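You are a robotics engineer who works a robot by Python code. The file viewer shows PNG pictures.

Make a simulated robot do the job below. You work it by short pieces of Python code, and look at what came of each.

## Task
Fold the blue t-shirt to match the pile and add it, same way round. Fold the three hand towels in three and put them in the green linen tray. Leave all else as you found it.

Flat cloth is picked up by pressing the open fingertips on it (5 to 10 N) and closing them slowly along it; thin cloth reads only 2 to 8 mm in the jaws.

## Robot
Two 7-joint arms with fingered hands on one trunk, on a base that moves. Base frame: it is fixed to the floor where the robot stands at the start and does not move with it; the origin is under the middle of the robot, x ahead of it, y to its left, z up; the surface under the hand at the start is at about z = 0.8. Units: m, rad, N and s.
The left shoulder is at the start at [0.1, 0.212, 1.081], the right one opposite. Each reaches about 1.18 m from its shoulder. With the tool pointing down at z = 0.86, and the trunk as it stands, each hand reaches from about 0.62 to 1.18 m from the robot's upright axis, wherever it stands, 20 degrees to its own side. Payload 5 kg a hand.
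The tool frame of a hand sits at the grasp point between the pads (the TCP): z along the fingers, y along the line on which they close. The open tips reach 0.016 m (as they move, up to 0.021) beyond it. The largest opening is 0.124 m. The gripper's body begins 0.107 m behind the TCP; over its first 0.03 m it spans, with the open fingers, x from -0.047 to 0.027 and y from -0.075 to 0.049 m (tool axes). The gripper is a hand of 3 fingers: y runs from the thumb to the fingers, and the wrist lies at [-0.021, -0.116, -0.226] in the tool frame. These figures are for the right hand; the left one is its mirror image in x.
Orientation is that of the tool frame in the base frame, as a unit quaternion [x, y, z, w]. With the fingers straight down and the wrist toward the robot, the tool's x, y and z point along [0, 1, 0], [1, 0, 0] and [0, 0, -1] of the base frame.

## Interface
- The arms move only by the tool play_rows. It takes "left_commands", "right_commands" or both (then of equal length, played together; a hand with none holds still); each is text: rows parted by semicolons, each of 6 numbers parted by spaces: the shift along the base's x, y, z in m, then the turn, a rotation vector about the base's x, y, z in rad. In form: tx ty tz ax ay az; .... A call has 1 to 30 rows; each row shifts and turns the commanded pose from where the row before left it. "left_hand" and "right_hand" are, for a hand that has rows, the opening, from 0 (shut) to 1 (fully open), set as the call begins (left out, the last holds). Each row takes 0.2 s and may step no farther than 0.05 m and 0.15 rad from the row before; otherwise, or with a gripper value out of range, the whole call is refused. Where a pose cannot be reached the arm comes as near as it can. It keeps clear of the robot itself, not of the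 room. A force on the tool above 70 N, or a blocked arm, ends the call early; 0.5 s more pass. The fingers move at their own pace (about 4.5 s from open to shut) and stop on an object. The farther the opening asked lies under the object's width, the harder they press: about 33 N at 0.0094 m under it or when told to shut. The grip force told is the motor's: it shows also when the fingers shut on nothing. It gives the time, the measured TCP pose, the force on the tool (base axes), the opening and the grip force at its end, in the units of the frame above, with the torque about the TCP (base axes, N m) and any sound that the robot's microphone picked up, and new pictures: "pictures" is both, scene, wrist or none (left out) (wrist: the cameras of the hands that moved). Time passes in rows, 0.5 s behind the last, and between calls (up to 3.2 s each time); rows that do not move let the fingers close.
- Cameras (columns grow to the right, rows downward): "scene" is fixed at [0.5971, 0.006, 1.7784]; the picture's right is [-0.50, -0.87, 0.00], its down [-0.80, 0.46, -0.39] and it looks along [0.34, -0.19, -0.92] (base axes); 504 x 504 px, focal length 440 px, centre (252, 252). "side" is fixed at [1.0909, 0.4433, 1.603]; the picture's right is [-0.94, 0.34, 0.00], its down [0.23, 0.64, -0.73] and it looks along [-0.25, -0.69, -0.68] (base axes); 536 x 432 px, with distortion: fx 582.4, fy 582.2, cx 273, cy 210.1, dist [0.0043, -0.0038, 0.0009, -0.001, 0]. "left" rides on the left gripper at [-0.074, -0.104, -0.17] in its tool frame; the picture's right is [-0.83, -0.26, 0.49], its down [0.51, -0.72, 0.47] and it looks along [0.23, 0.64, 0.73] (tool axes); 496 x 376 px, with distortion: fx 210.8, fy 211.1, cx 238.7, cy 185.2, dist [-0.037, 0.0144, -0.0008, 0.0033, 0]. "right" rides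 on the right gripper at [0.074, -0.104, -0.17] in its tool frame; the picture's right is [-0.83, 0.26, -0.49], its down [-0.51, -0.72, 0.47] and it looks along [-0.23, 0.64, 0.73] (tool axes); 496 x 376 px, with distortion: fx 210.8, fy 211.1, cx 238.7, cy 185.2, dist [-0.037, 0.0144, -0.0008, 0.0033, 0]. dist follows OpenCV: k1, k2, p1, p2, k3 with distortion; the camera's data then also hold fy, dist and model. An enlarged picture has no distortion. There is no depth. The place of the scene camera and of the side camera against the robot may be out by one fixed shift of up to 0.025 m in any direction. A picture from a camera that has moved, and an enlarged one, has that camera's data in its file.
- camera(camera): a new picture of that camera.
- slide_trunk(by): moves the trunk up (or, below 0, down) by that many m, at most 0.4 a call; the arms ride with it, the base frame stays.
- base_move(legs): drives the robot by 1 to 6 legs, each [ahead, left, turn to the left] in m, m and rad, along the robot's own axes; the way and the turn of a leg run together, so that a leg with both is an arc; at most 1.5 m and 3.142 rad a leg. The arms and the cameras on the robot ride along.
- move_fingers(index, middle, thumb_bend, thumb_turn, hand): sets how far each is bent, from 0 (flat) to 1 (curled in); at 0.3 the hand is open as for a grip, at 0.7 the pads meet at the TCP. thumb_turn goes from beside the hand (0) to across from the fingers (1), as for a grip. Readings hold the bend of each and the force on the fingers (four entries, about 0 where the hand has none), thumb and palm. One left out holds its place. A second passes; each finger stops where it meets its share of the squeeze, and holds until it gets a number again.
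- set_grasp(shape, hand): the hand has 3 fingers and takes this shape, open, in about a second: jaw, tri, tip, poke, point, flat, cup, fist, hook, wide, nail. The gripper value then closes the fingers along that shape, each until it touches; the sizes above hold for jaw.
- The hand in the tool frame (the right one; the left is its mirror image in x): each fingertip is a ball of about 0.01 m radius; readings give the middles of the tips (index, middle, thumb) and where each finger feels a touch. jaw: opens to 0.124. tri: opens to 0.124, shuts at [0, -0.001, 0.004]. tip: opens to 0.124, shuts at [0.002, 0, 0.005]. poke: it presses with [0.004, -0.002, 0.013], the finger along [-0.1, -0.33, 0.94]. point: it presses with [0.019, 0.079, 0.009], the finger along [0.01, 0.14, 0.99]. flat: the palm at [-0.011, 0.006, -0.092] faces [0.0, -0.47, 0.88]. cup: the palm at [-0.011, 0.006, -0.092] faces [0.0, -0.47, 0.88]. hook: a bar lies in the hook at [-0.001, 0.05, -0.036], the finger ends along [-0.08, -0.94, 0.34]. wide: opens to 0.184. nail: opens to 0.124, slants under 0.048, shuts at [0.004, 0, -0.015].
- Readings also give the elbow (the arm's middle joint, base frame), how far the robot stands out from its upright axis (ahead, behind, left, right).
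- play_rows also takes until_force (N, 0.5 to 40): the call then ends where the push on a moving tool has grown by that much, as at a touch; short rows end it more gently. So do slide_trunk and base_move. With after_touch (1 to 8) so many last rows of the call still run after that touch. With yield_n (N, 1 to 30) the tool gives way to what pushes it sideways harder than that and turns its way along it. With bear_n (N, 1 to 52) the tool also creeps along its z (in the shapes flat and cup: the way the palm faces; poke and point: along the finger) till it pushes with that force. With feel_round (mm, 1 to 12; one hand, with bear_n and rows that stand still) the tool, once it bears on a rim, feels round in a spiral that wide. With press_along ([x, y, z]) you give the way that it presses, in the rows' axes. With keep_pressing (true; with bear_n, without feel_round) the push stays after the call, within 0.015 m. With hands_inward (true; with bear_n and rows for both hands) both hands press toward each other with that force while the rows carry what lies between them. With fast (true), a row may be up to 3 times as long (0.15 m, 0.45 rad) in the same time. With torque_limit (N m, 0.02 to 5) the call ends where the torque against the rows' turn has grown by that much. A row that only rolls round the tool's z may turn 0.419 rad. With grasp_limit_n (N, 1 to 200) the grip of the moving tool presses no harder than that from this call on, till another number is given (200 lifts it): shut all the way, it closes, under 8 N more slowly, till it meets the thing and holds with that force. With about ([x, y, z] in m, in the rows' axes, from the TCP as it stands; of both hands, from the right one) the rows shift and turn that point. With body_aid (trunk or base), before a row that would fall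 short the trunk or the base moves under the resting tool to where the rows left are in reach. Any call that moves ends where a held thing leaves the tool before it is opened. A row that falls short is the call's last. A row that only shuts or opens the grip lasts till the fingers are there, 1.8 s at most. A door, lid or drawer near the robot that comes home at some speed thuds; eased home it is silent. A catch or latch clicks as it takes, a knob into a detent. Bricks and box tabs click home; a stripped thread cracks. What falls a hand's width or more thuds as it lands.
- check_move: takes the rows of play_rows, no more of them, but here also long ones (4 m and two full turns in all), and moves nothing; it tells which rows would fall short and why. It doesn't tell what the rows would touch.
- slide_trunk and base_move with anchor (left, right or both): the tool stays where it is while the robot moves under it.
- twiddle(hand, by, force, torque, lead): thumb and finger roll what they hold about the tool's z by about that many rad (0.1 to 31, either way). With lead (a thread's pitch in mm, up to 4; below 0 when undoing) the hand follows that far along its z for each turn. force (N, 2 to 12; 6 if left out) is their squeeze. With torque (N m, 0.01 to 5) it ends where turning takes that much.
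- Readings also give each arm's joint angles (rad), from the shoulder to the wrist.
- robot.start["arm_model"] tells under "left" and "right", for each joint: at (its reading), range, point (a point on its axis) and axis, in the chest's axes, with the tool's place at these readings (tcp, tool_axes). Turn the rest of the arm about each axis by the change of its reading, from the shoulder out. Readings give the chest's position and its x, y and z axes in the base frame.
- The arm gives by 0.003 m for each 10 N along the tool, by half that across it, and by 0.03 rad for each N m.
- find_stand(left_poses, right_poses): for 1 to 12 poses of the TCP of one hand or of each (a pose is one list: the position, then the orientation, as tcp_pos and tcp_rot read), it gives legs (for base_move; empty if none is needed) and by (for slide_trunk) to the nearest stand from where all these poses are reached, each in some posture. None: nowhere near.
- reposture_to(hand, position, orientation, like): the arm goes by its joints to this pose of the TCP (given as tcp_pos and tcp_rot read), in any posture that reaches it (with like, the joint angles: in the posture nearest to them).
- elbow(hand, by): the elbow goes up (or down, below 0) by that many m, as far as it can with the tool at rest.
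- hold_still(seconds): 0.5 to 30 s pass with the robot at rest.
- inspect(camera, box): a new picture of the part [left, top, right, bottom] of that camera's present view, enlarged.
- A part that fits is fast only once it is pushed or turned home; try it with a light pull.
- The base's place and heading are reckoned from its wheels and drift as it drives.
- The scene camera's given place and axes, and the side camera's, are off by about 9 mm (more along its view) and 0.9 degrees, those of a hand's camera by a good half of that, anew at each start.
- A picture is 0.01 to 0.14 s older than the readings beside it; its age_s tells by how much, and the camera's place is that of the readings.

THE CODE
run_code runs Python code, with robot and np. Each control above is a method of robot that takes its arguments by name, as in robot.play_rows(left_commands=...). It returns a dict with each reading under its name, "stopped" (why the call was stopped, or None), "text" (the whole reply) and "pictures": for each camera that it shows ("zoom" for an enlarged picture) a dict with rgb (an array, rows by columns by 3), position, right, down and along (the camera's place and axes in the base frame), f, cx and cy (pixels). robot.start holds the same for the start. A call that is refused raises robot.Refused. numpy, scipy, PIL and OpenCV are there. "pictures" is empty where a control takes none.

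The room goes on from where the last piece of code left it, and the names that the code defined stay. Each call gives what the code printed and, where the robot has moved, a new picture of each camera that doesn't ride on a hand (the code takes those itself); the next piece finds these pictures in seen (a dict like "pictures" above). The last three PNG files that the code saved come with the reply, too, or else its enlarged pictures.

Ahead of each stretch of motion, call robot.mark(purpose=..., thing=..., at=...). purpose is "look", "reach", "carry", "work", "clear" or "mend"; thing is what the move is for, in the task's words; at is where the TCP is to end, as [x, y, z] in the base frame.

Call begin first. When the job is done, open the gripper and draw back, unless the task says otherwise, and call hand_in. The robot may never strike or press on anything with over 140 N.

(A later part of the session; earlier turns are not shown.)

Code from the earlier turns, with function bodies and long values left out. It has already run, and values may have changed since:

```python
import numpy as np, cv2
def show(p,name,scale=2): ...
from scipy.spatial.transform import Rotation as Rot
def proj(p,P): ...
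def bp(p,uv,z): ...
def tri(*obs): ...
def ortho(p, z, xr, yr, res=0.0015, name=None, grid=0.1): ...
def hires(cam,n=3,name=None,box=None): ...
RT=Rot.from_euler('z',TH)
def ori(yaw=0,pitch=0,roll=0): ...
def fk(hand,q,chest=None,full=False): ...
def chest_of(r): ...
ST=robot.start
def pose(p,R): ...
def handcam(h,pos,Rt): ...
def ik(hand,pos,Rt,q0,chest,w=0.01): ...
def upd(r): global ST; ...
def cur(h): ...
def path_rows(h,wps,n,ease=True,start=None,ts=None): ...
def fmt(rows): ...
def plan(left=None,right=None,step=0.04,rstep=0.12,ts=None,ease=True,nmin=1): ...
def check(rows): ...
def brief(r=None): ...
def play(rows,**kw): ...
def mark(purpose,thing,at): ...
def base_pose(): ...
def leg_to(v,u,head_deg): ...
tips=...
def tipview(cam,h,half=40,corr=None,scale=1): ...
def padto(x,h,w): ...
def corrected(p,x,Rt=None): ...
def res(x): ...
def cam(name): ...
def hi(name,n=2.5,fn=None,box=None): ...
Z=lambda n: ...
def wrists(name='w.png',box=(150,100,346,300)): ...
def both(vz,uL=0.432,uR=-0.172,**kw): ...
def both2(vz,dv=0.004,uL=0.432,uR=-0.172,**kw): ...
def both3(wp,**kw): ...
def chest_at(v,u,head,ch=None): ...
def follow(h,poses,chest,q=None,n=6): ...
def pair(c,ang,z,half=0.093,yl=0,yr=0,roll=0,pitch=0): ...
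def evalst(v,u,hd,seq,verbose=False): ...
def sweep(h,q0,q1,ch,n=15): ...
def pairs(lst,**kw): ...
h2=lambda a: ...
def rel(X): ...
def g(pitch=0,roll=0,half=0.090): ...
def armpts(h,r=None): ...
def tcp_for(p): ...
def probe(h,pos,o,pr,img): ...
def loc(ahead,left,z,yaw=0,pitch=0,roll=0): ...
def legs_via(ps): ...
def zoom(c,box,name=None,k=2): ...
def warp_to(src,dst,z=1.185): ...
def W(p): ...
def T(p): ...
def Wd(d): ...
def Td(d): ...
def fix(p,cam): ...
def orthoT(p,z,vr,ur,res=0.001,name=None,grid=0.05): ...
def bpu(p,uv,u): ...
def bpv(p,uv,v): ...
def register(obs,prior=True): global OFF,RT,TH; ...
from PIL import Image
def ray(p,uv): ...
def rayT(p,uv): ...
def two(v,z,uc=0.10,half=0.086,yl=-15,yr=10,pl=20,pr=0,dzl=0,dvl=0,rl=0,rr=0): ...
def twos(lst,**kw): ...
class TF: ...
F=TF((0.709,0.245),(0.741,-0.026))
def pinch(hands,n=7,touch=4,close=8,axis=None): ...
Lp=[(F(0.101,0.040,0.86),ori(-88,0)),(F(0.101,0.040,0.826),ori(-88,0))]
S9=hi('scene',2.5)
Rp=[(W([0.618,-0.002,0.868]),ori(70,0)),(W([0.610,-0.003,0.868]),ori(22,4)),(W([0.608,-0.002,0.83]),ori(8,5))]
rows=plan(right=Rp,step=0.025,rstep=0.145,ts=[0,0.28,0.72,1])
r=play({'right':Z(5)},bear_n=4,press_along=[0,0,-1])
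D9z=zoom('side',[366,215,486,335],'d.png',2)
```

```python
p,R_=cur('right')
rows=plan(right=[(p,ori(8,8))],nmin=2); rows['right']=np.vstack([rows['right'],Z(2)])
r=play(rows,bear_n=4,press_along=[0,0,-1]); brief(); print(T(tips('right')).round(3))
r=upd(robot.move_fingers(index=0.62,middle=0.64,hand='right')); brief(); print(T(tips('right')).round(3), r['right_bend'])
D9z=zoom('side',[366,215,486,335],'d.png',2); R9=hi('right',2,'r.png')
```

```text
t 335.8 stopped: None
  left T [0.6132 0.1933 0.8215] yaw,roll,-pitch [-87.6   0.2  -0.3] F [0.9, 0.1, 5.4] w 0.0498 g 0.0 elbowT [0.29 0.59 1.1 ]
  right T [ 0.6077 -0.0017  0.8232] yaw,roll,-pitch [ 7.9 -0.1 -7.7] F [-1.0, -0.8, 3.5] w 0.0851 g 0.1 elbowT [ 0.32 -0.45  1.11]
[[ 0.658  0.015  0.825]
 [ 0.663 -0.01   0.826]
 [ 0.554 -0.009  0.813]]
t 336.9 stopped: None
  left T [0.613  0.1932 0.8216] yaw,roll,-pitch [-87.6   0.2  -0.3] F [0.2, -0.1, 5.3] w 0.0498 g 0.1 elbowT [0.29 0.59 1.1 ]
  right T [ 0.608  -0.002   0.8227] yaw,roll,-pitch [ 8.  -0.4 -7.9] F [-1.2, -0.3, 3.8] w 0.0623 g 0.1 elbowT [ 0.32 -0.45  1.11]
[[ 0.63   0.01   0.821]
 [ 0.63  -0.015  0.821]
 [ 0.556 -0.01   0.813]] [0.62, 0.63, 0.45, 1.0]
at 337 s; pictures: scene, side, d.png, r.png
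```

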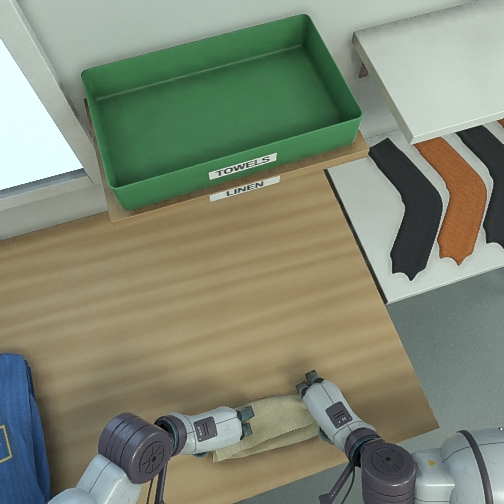

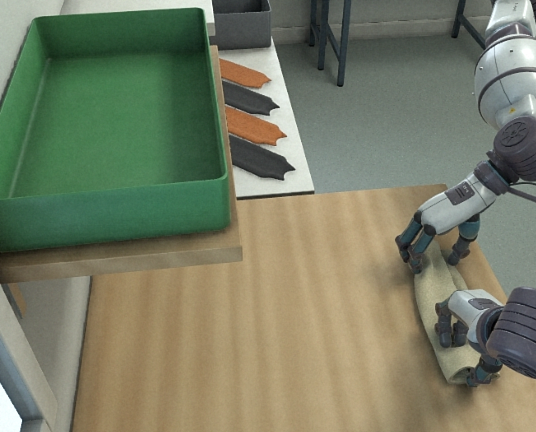

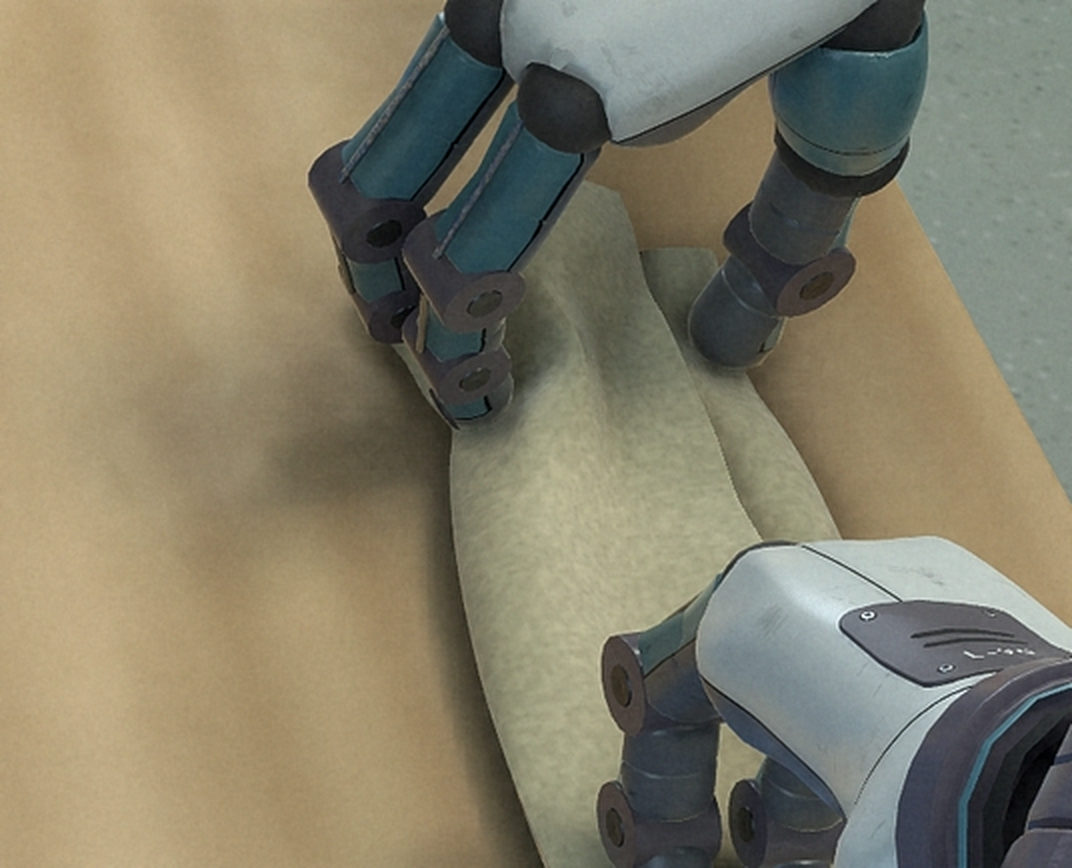

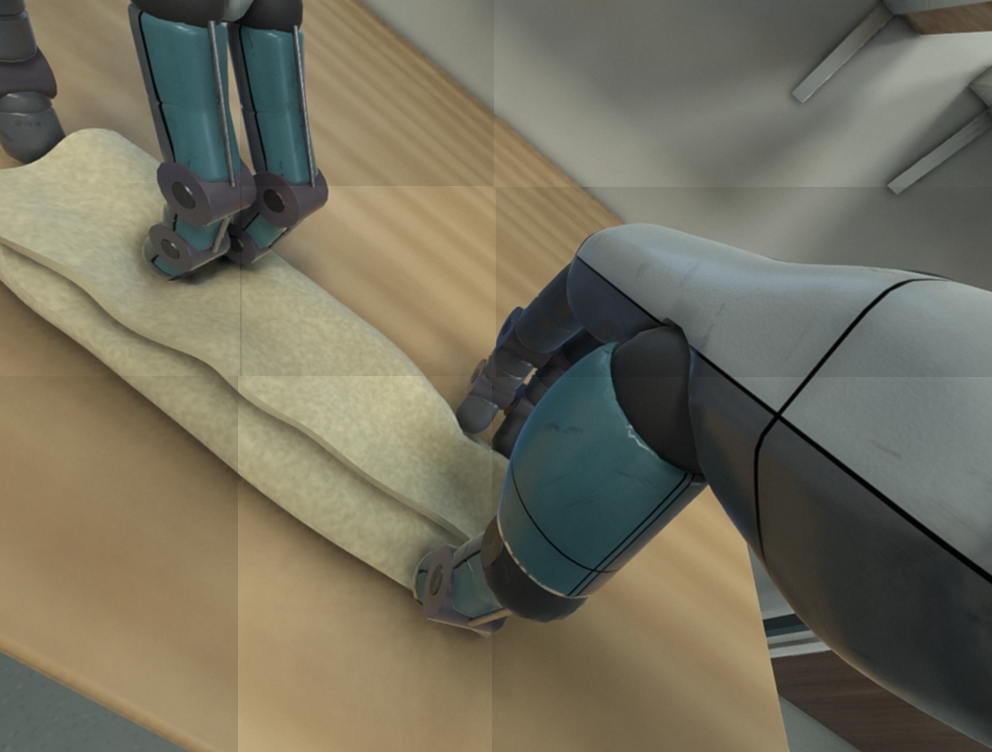

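```python
r=upd(robot.move_fingers(index=0.69,middle=0.71,hand='right'))
D9z=zoom('side',[366,215,486,335],'d0.png',2)
r=play(plan(right=[(W([0.606,-0.002,0.862]),ori(12,6))],step=0.02))
rows=plan(right=[(W([0.604,0.0,0.872]),ori(50,2)),(W([0.602,0.002,0.862]),ori(84,0))],step=0.025,rstep=0.145)
r=play(rows,right_hand=0.4); brief()
D9z=zoom('side',[366,215,486,335],'d.png',2); R9=hi('right',2,'r.png')
S9=hi('scene',2.5); o=orthoT(S9,0.815,(0.45,0.80),(-0.12,0.32),res=0.0005,name='o1.png')
```

```text
STOPPED stopped in row 2 (right hand): the held thing left the tool; the commanded pose is now the measured one
t 341.9 stopped: None
  left T [0.613  0.1931 0.8215] yaw,roll,-pitch [-87.7   0.2  -0.3] F [0.5, 1.1, 7.0] w 0.0486 g 0.0 elbowT [0.29 0.59 1.1 ]
  right T [0.6021 0.0018 0.8621] yaw,roll,-pitch [84.3  0.  -0.1] F [-0.2, -0.3, 0.2] w 0.049 g 0.2 elbowT [ 0.35 -0.46  1.2 ]
at 342 s; pictures: scene, side, d.png, r.png, o1.png
```

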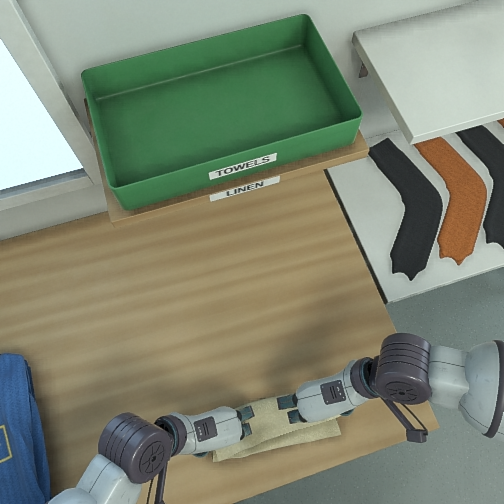

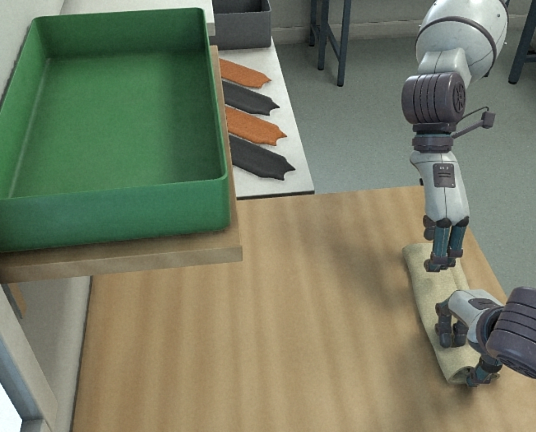

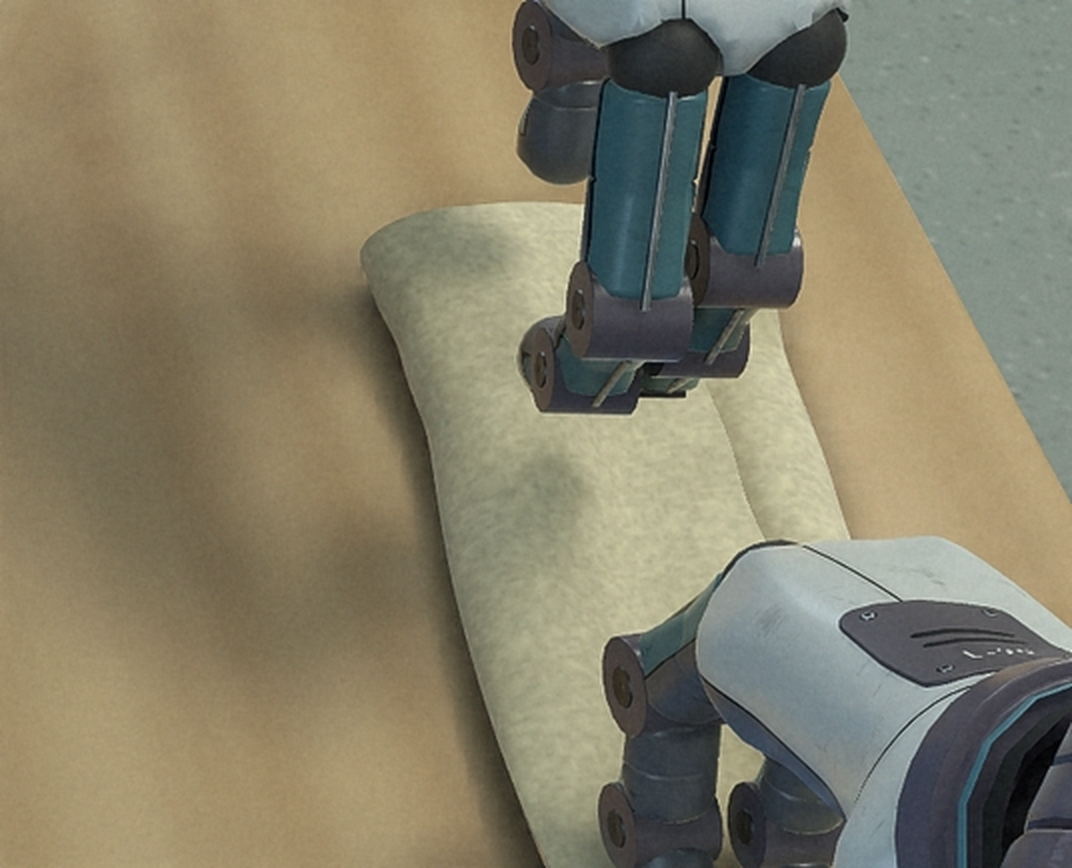

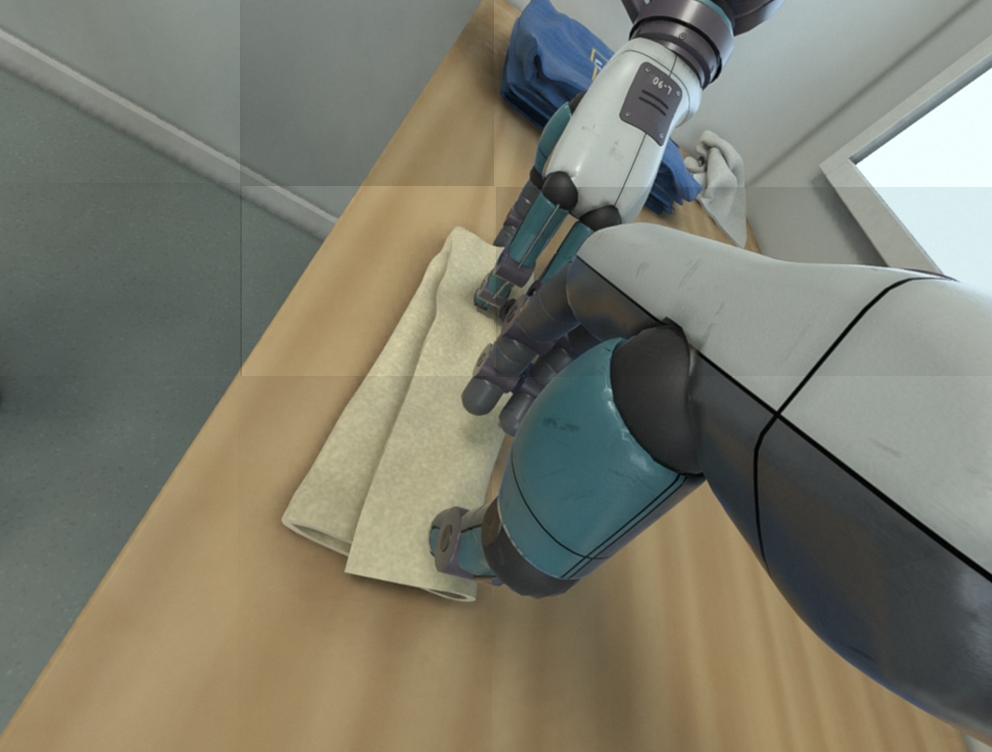

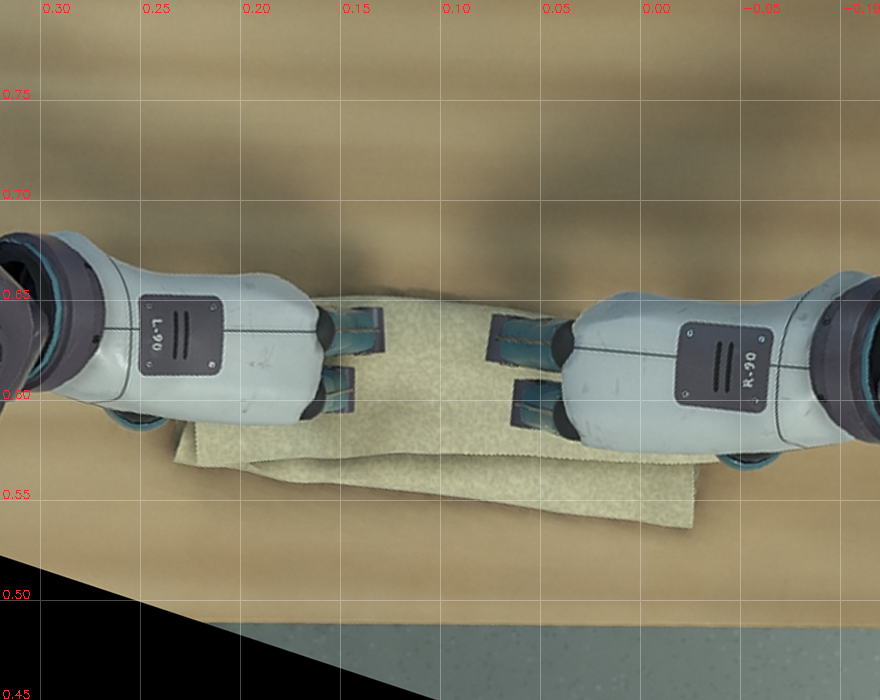

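```python
mark('reach','beige hand towel',W([0.596,0.006,0.82]))
r=play(plan(right=[(W([0.596,0.006,0.826]),ori(85,0))],step=0.02))
def endpinch(n=7,inw=0.018,k=9):
    for i in range(3):
        r=play({h:Z(4 if i==0 else 2) for h in('left','right')},bear_n=n)
        print('touch',[(h,T(r[h+'_tcp_pos']).round(4),r[h+'_ft_force']) for h in('left','right')])
        if all(r[h+'_ft_force'][2]>0.6*n for h in('left','right')): break
    d=cur('right')[0]-cur('left')[0]; d[2]=0; d/=np.linalg.norm(d)
    L=Z(k+2).copy(); L[1:k+1,:3]=d*inw/k
    r=play({'left':L,'right':-L},bear_n=n,left_hand=0,right_hand=0); brief()
    return r
r=endpinch()
D9z=zoom('side',[346,225,536,405],'d.png',2); R9=hi('right',2,'r.png'); L9=hi('left',2,'l.png')
```

```text
touch [('left', array([0.6128, 0.1935, 0.8209]), [0.6, 0.5, 7.6]), ('right', array([0.5955, 0.0056, 0.8213]), [0.0, -0.5, 5.4])]
t 349.7 stopped: None
  left T [0.6117 0.1756 0.8204] yaw,roll,-pitch [-87.6   0.2  -0.1] F [1.4, 1.8, 6.9] w 0.0148 g 33.2 elbowT [0.3  0.59 1.09]
  right T [0.5974 0.0236 0.8202] yaw,roll,-pitch [84.6 -0.2  0.2] F [-1.4, -2.8, 7.8] w 0.0122 g 32.5 elbowT [ 0.36 -0.44  1.18]
at 350 s; pictures: scene, side, d.png, r.png, l.png
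```

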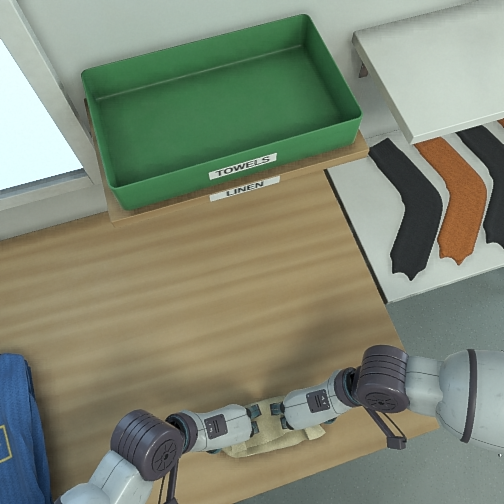

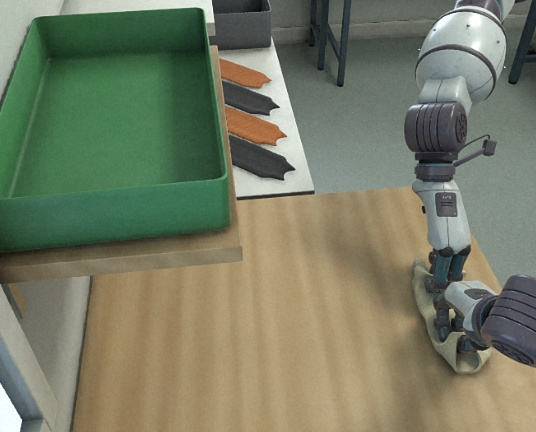

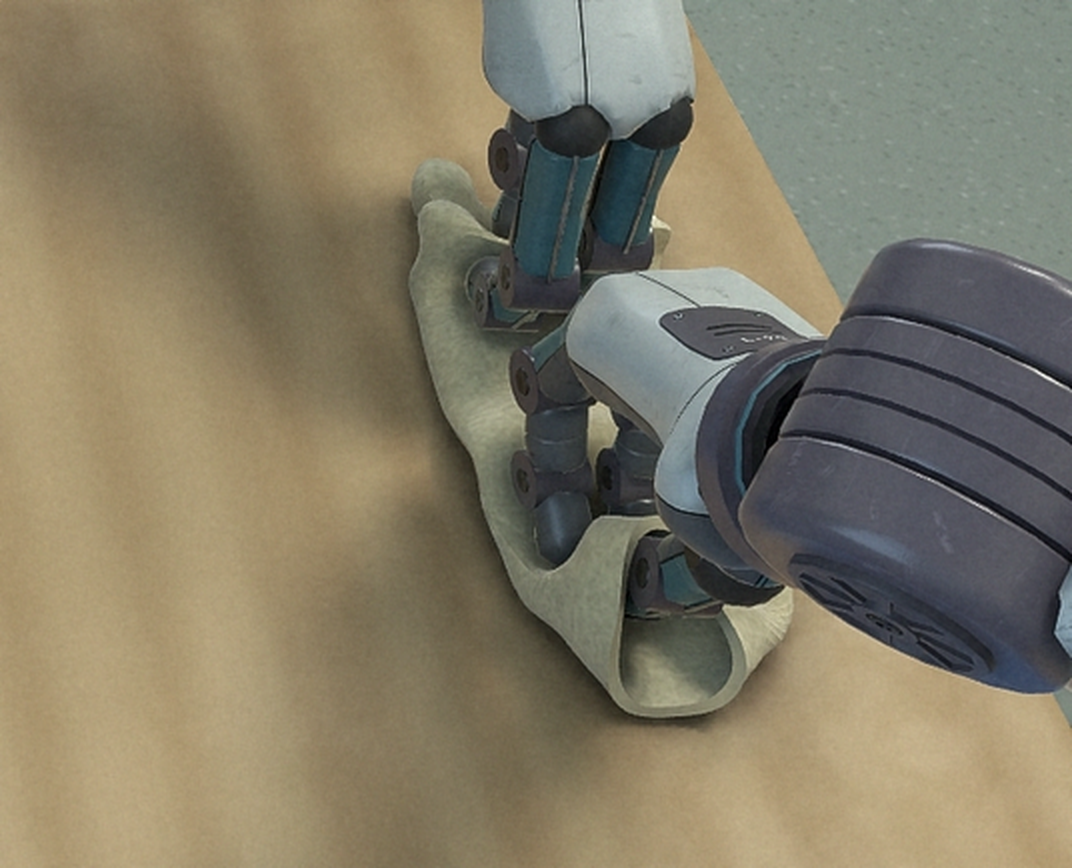

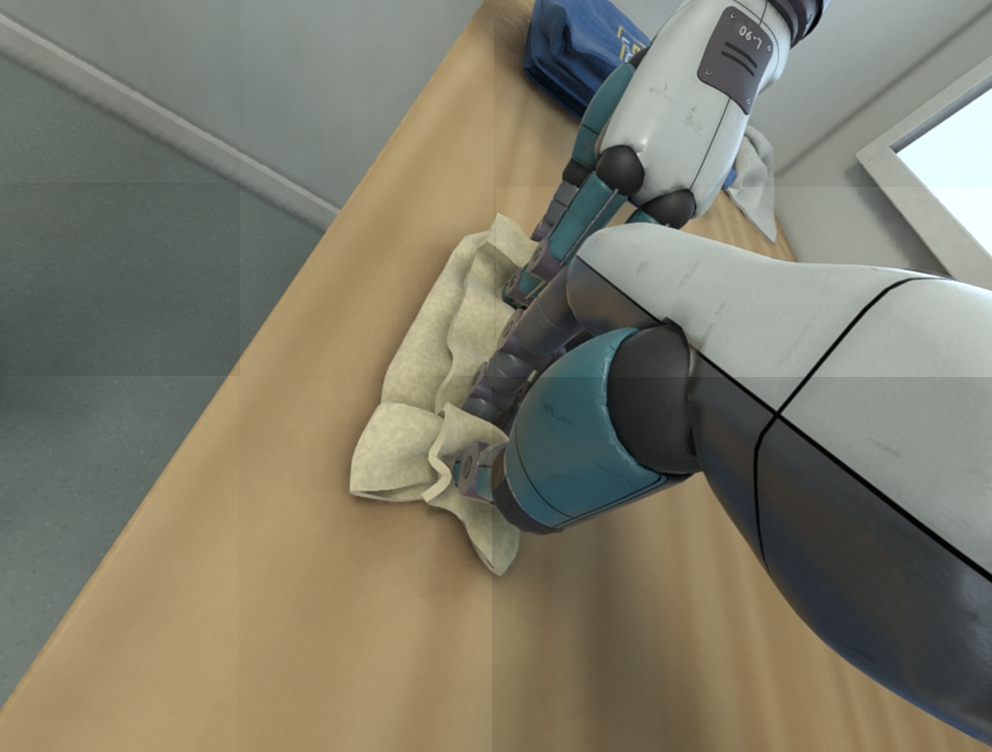

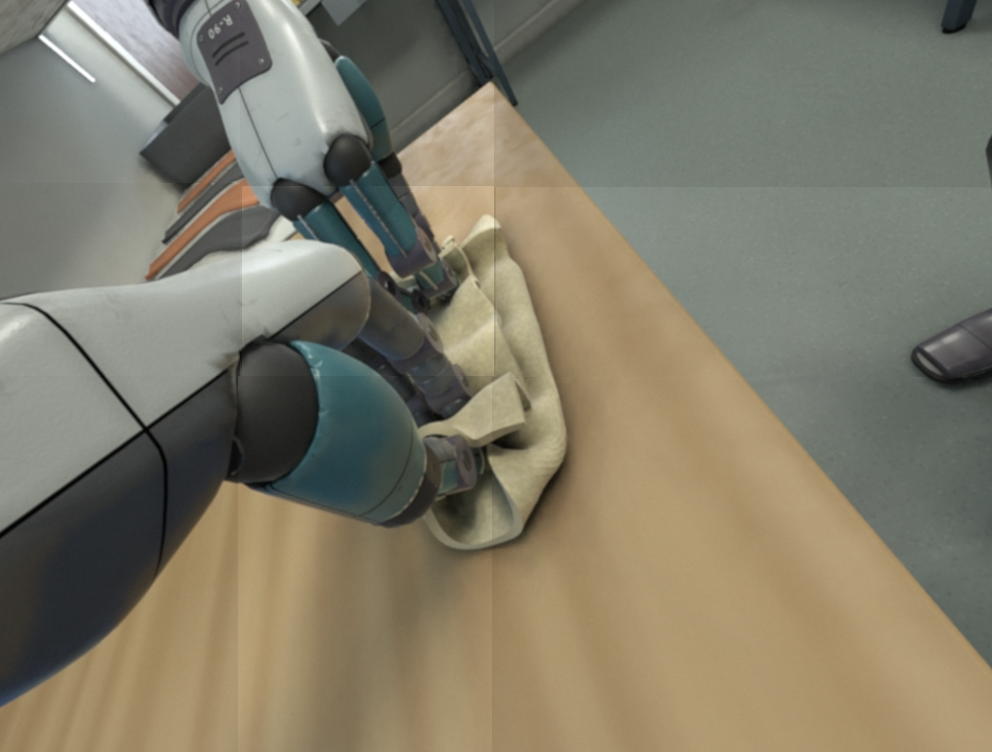

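```python
S=hi('scene',2.5); o=orthoT(S,1.168,(0.92,1.24),(-0.22,0.28),res=0.0006,name='o1.png')
def ends(v,u,z,half,tilt=0,ang=0,yl=-83,yr=90):
    a=np.radians(ang); d=np.array([-np.sin(a),np.cos(a),0])*half; c=np.array([v,u,z])
    Rt=RT*Rot.from_euler('z',ang,degrees=True)*Rot.from_euler('y',-tilt,degrees=True)*RT.inv()
    return (W(c+d),Rt*ori(yl)),(W(c-d),Rt*ori(yr))
half=np.linalg.norm(cur('left')[0]-cur('right')[0])/2; print(half)
e=ends(1.13,0.033,1.205,half,14); e2=ends(1.13,0.033,1.30,half,14); e3=ends(1.13,0.033,1.21,half+0.02,14)
pose=lambda x:[float(t) for t in list(x[0])+list(x[1].as_quat())]
print(robot.find_stand(left_poses=[pose(x[0]) for x in(e,e2,e3)],right_poses=[pose(x[1]) for x in(e,e2,e3)])['text'])
print(base_pose(), ST['stands out'], ST['trunk travel left (down, up)'])
```

```text
0.07636235983781539
legs: [[0.45, 0.0, 0.0]]
by: 0.0
(array([-0.0682,  0.058 ]), np.float64(0.34486446470389875)) [0.76, 0.26, 0.61, 0.59] [-0.474, 0.089]
at 350 s; pictures: scene, side, o1.png
```

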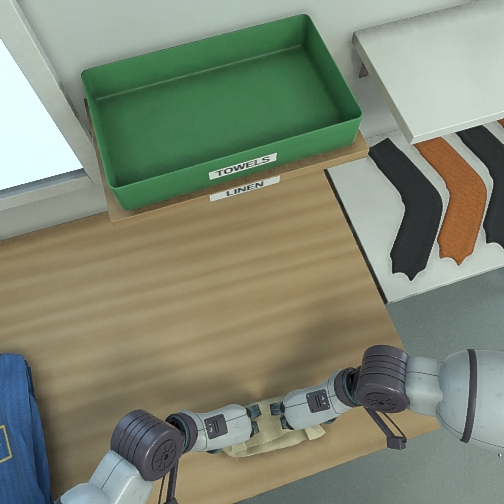

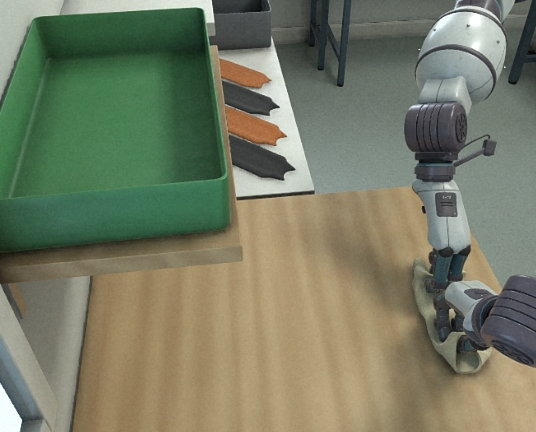

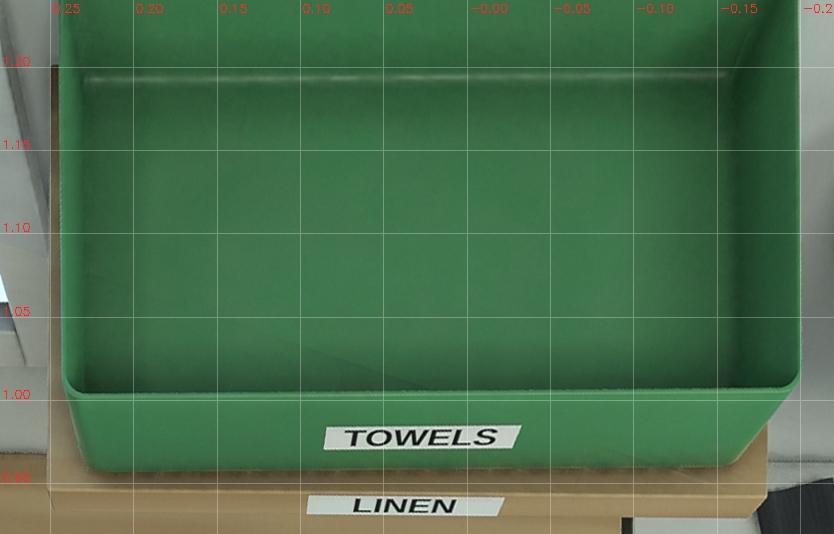

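```python
for tilt in (14,22):
  for dx in (0.15,0.2,0.25,0.3):
    seq=[ends(0.62,0.09,0.9,half,0,-4),ends(0.70,0.06,1.2,half,tilt),ends(0.78,0.04,1.31,half,tilt),ends(1.135-dx,0.033,1.30,half,tilt),ends(1.135-dx,0.033,1.205,half,tilt)]
    print(tilt,dx,check(twos(seq)).split('\nleft fing')[0][:330])
```

```text
14 0.15 left hand would fall short: row 12, 13, 14, 15, 16 (row 12: the arm is stretched; short by 0.01 m and 0.0 rad; no clear posture reaches the last pose from here; it does with the base 0.2 m ahead and 0.0 to the left; it does with the tool turned by [-0.087, -0.524, 0.017] rad about the base axes; with body_aid the robot looks for
14 0.2 left hand would fall short: row 24 (row 24: the arm is stretched; short by 0.005 m and 0.0 rad; another posture of the arm reaches the last pose; with body_aid the robot looks for a place from which the rows are in reach)
right hand would fall short: row 24, 25 (row 24: the arm is stretched; short by 0.013 m and 0.0 rad; another
14 0.25 every row is in reach
14 0.3 every row is in reach
22 0.15 left hand would fall short: row 13, 14, 15, 16 (row 13: the arm is stretched; short by 0.023 m and 0.0 rad; the last pose is in reach with the trunk moved by -0.05 m; with body_aid the robot looks for a place from which the rows are in reach)
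right hand would fall short: row 13, 14, 15, 16 (row 13: the arm is stretched; short by
22 0.2 every row is in reach
22 0.25 every row is in reach
22 0.3 every row is in reach
at 350 s; pictures: scene, side
```

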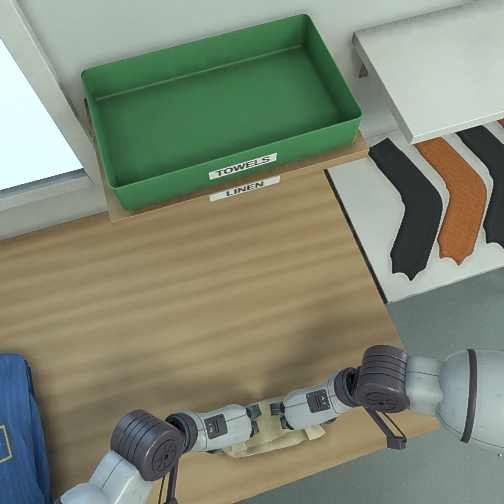

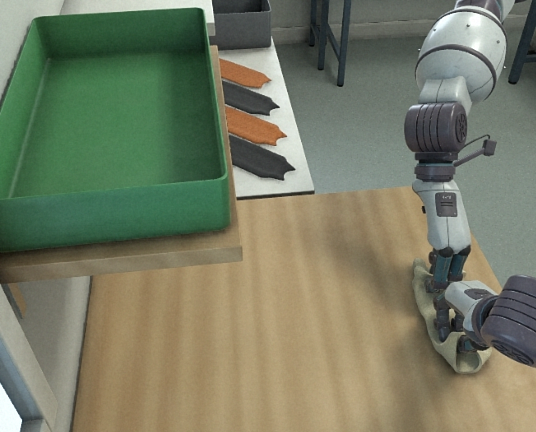

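```python
seq=[ends(0.61,0.098,0.87,half,0,-5),ends(0.64,0.08,1.05,half,5,-2),ends(0.70,0.05,1.26,half,12),ends(0.76,0.035,1.33,half,16)]
rows=twos(seq,step=0.04); print(len(rows['left']),check(rows)[:80])
mark('carry','beige hand towel',W([1.135,0.11,1.21]))
r=play(rows); brief()
R9=hi('right',2,'r.png'); D9=hi('side',2,'d.png')
```

```text
17 every row is in reach
left fingertips at the last pose, as now bent (base frame)
t 353.7 stopped: None
  left T [0.7598 0.1107 1.3255] yaw,roll,-pitch [-82.9  15.6  -1.9] F [-0.5, -0.7, 0.0] w 0.0141 g 32.8 elbowT [0.42 0.48 1.33]
  right T [ 0.76   -0.0405  1.3273] yaw,roll,-pitch [ 90.  -15.7   0.2] F [0.0, -0.3, -0.4] w 0.0118 g 33.1 elbowT [ 0.39 -0.4   1.4 ]
at 355 s; pictures: scene, side, r.png, d.png
```

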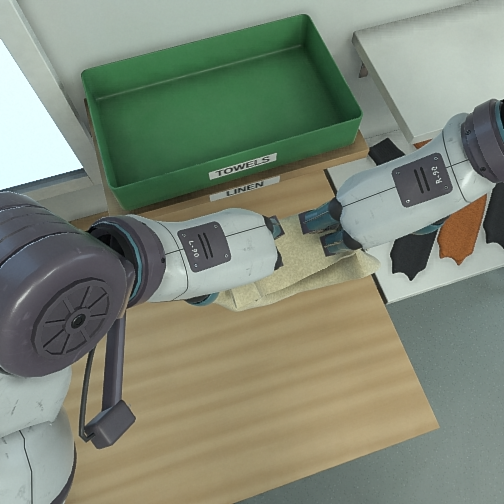

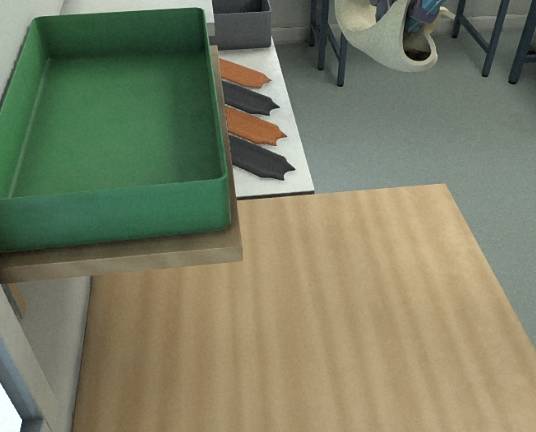

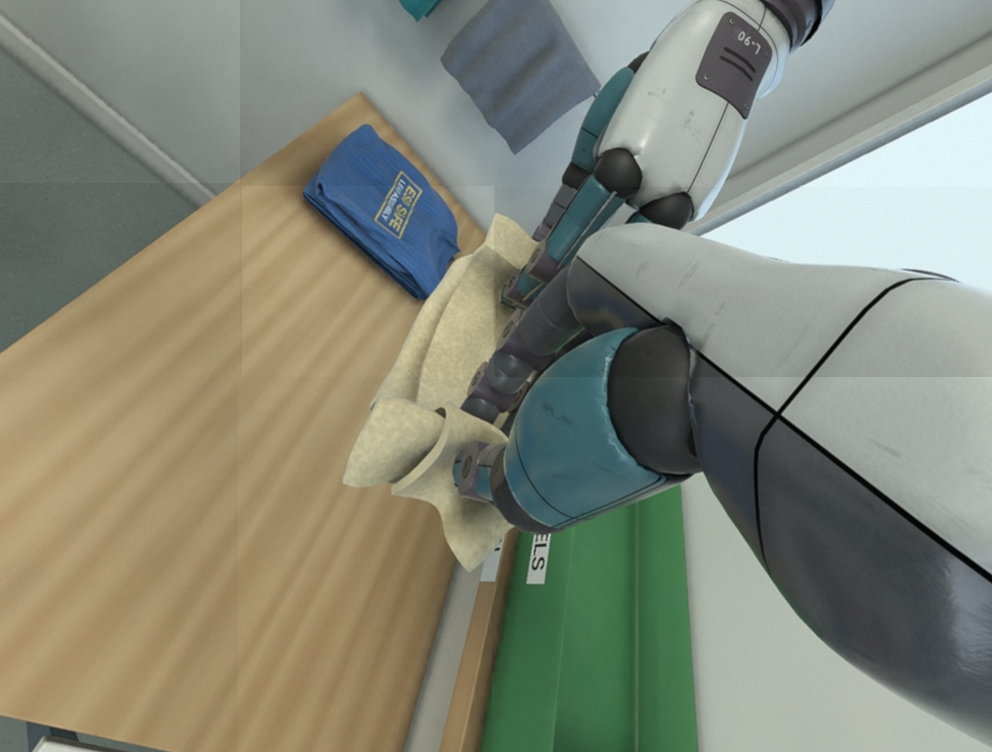

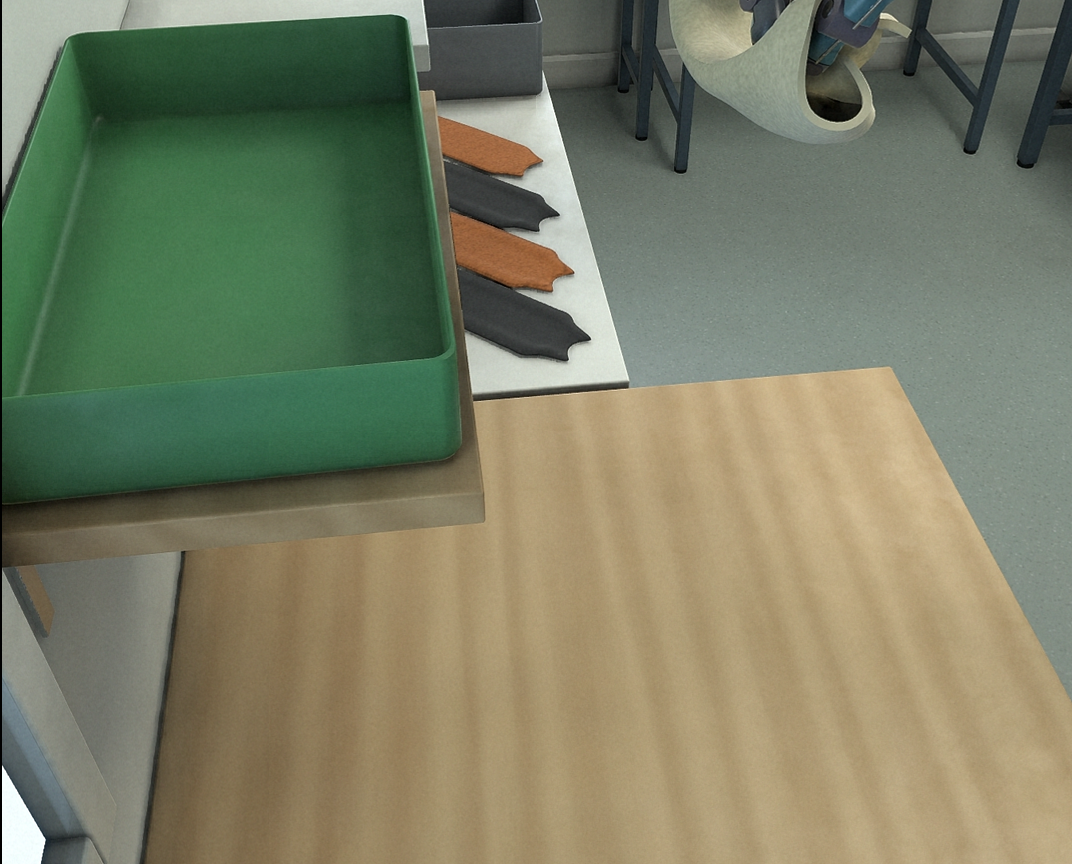

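```python
r=upd(robot.base_move(legs=[[0.235,0,0]])); brief(); print(base_pose())
def ov(p,hands=('left','right'),name='t1.png',k=1):
    im=p['rgb'].copy()
    for h in hands:
        for P in tips(h):
            uv=proj(p,P); rr=0.01*p['f']/((P-p['position'])@p['along'])
            if np.isfinite(uv).all(): cv2.circle(im,tuple(int(round(x)) for x in uv),int(rr),(255,0,0),1)
    Image.fromarray(im).resize((im.shape[1]*k,im.shape[0]*k),Image.BICUBIC).save(name)
S=hi('scene',2.5); ov(S,name='s.png')
D=hi('side',2); ov(D,name='d.png')
```

```text
t 357.4 stopped: None
  left T [0.9975 0.111  1.3264] yaw,roll,-pitch [-82.9  15.6  -1.9] F [-0.3, -0.3, -0.5] w 0.0141 g 32.6 elbowT [0.65 0.49 1.33]
  right T [ 0.9973 -0.0406  1.3265] yaw,roll,-pitch [ 89.9 -15.7   0.3] F [-0.2, -0.5, 0.9] w 0.0118 g 33.1 elbowT [ 0.62 -0.4   1.4 ]
(array([0.1723, 0.061 ]), np.float64(0.8032307008085577))
at 358 s; pictures: scene, side, s.png, d.png
```

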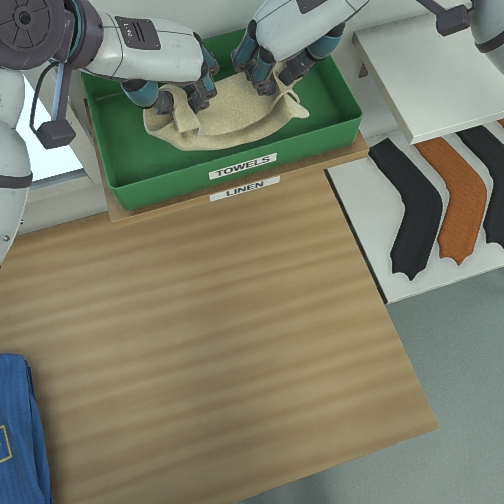

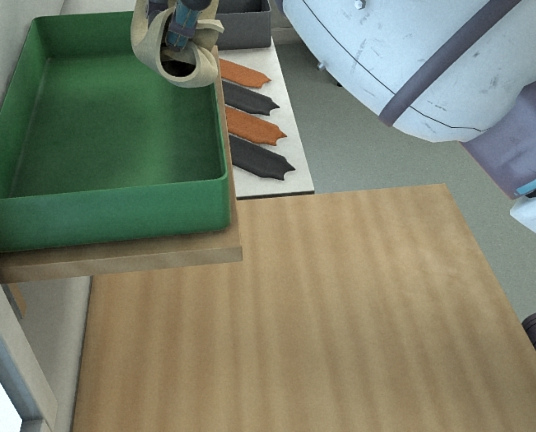

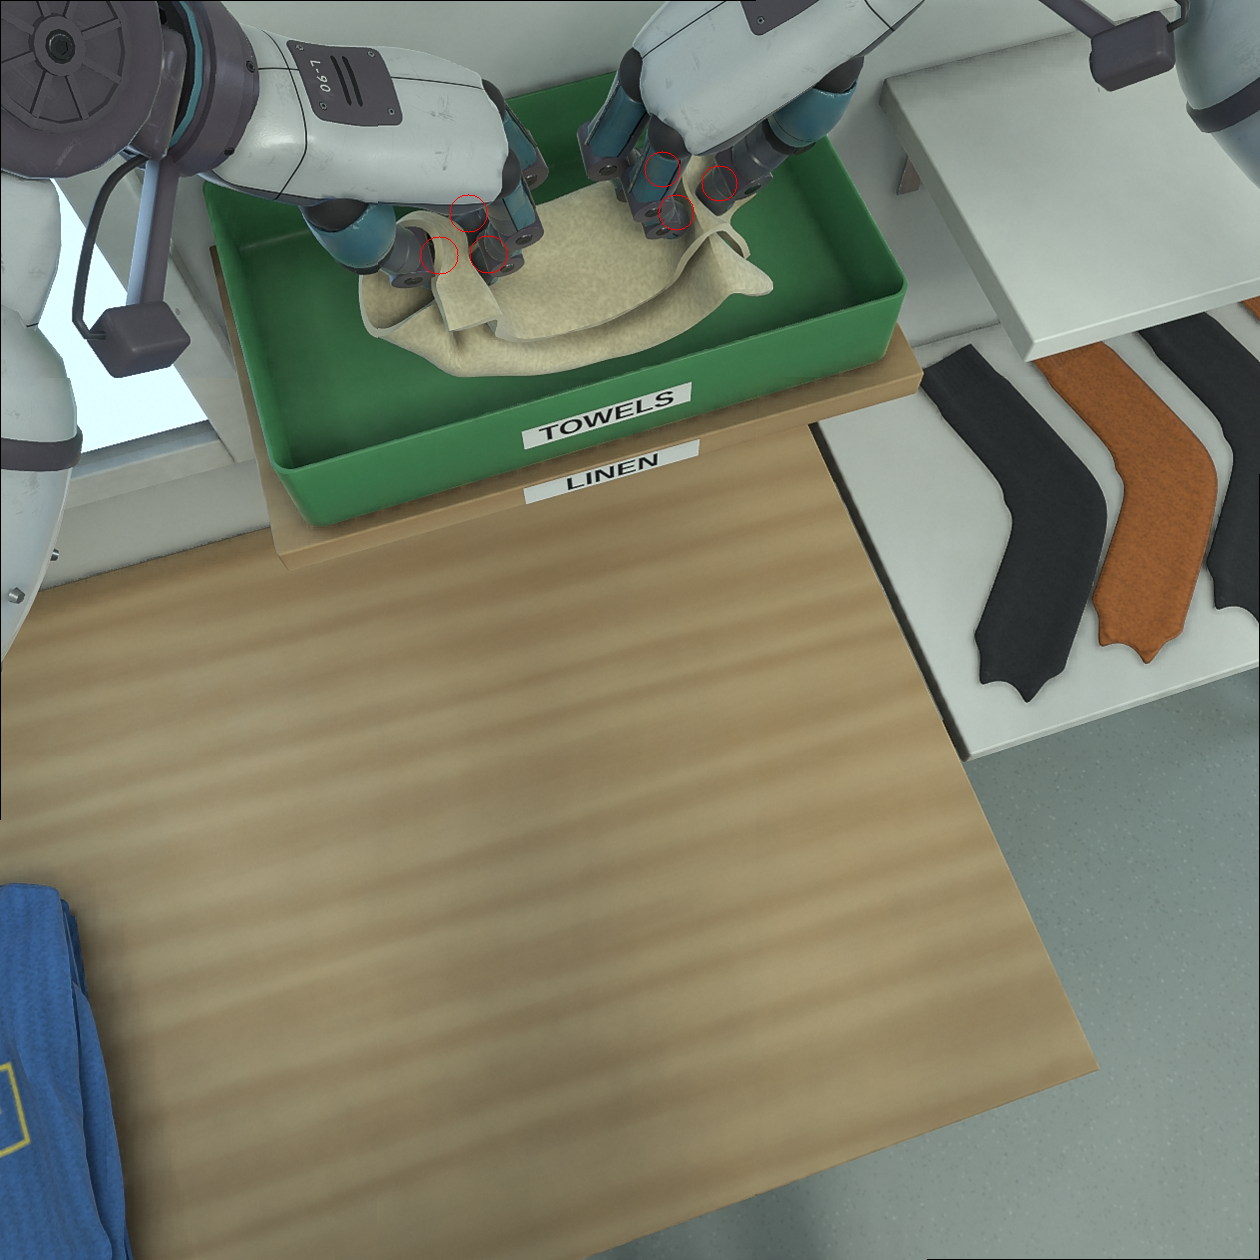

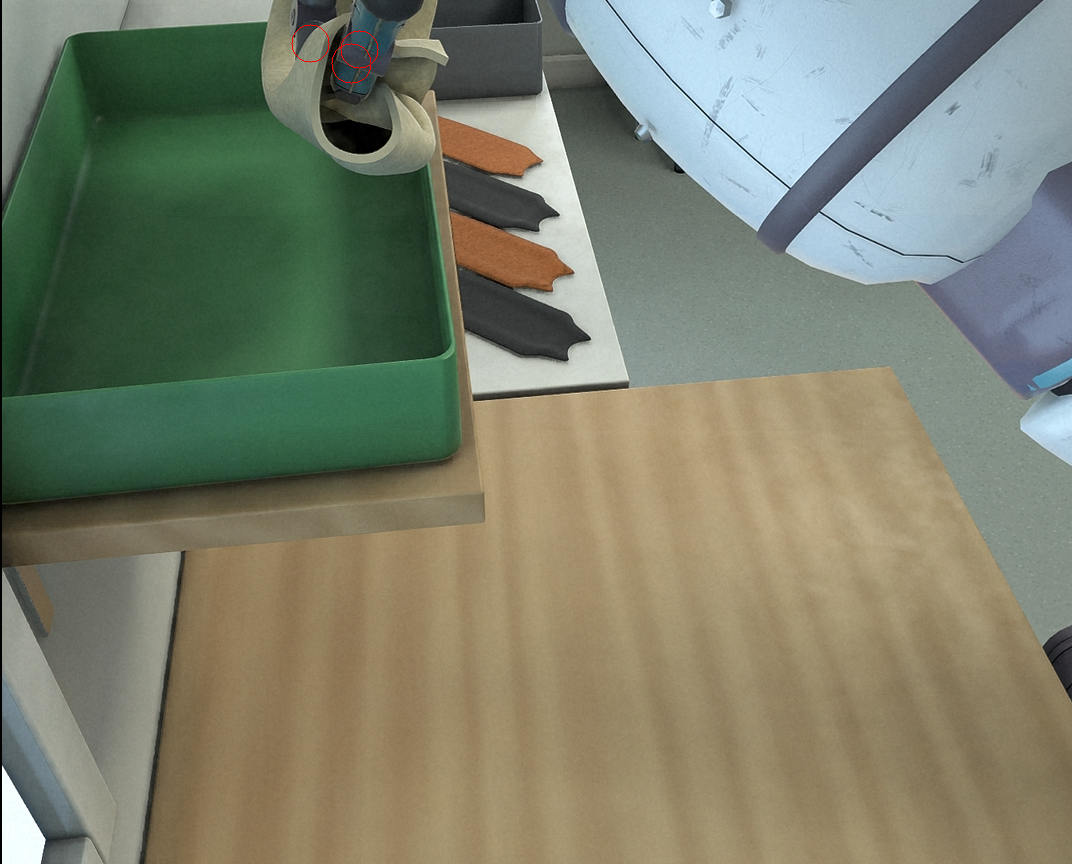

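```python
seq=[ends(1.07,0.035,1.30,half,17),ends(1.118,0.035,1.24,half,16),ends(1.132,0.035,1.203,half,14)]
rows=twos(seq,step=0.03); print(len(rows['left']),check(rows)[:200])
r=play(rows); brief()
D=zoom('side',[0,0,260,220],'d0.png',2)
if not r['stopped']:
    mark('clear','beige hand towel',W([1.10,0.16,1.30]))
    rows=twos([ends(1.132,0.035,1.205,half+0.022,14)],nmin=8,ease=False)
    r=play(rows,left_hand=0.42,right_hand=0.42); brief()
    S=zoom('scene',[70,0,370,200],'s.png',2); D=zoom('side',[0,0,260,220],'d.png',2)
```

```text
10 every row is in reach
left fingertips at the last pose, as now bent (base frame): [[1.17, -0.21, 1.198], [1.194, -0.214, 1.204], [1.18, -0.189, 1.203]]
right fingertips at the last pose, as now bent (
t 360.5 stopped: None
  left T [1.1315 0.1118 1.2037] yaw,roll,-pitch [-83.1  14.1  -1.8] F [-0.1, 0.6, 2.5] w 0.0141 g 33.2 elbowT [0.69 0.39 1.29]
  right T [ 1.1319 -0.0413  1.2031] yaw,roll,-pitch [ 90.2 -14.3   0. ] F [-0.5, -0.2, 0.8] w 0.0118 g 33.3 elbowT [ 0.69 -0.29  1.34]
t 362.8 stopped: None
  left T [1.1325 0.1337 1.2052] yaw,roll,-pitch [-82.7  13.7  -1.5] F [-0.2, -0.1, 0.4] w 0.0528 g 0.1 elbowT [0.69 0.4  1.29]
  right T [ 1.1323 -0.0638  1.2048] yaw,roll,-pitch [ 90.2 -13.8  -0.2] F [-0.1, 0.2, 0.1] w 0.0524 g 0.0 elbowT [ 0.68 -0.3   1.34]
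at 363 s; pictures: scene, side, d0.png, s.png, d.png
```

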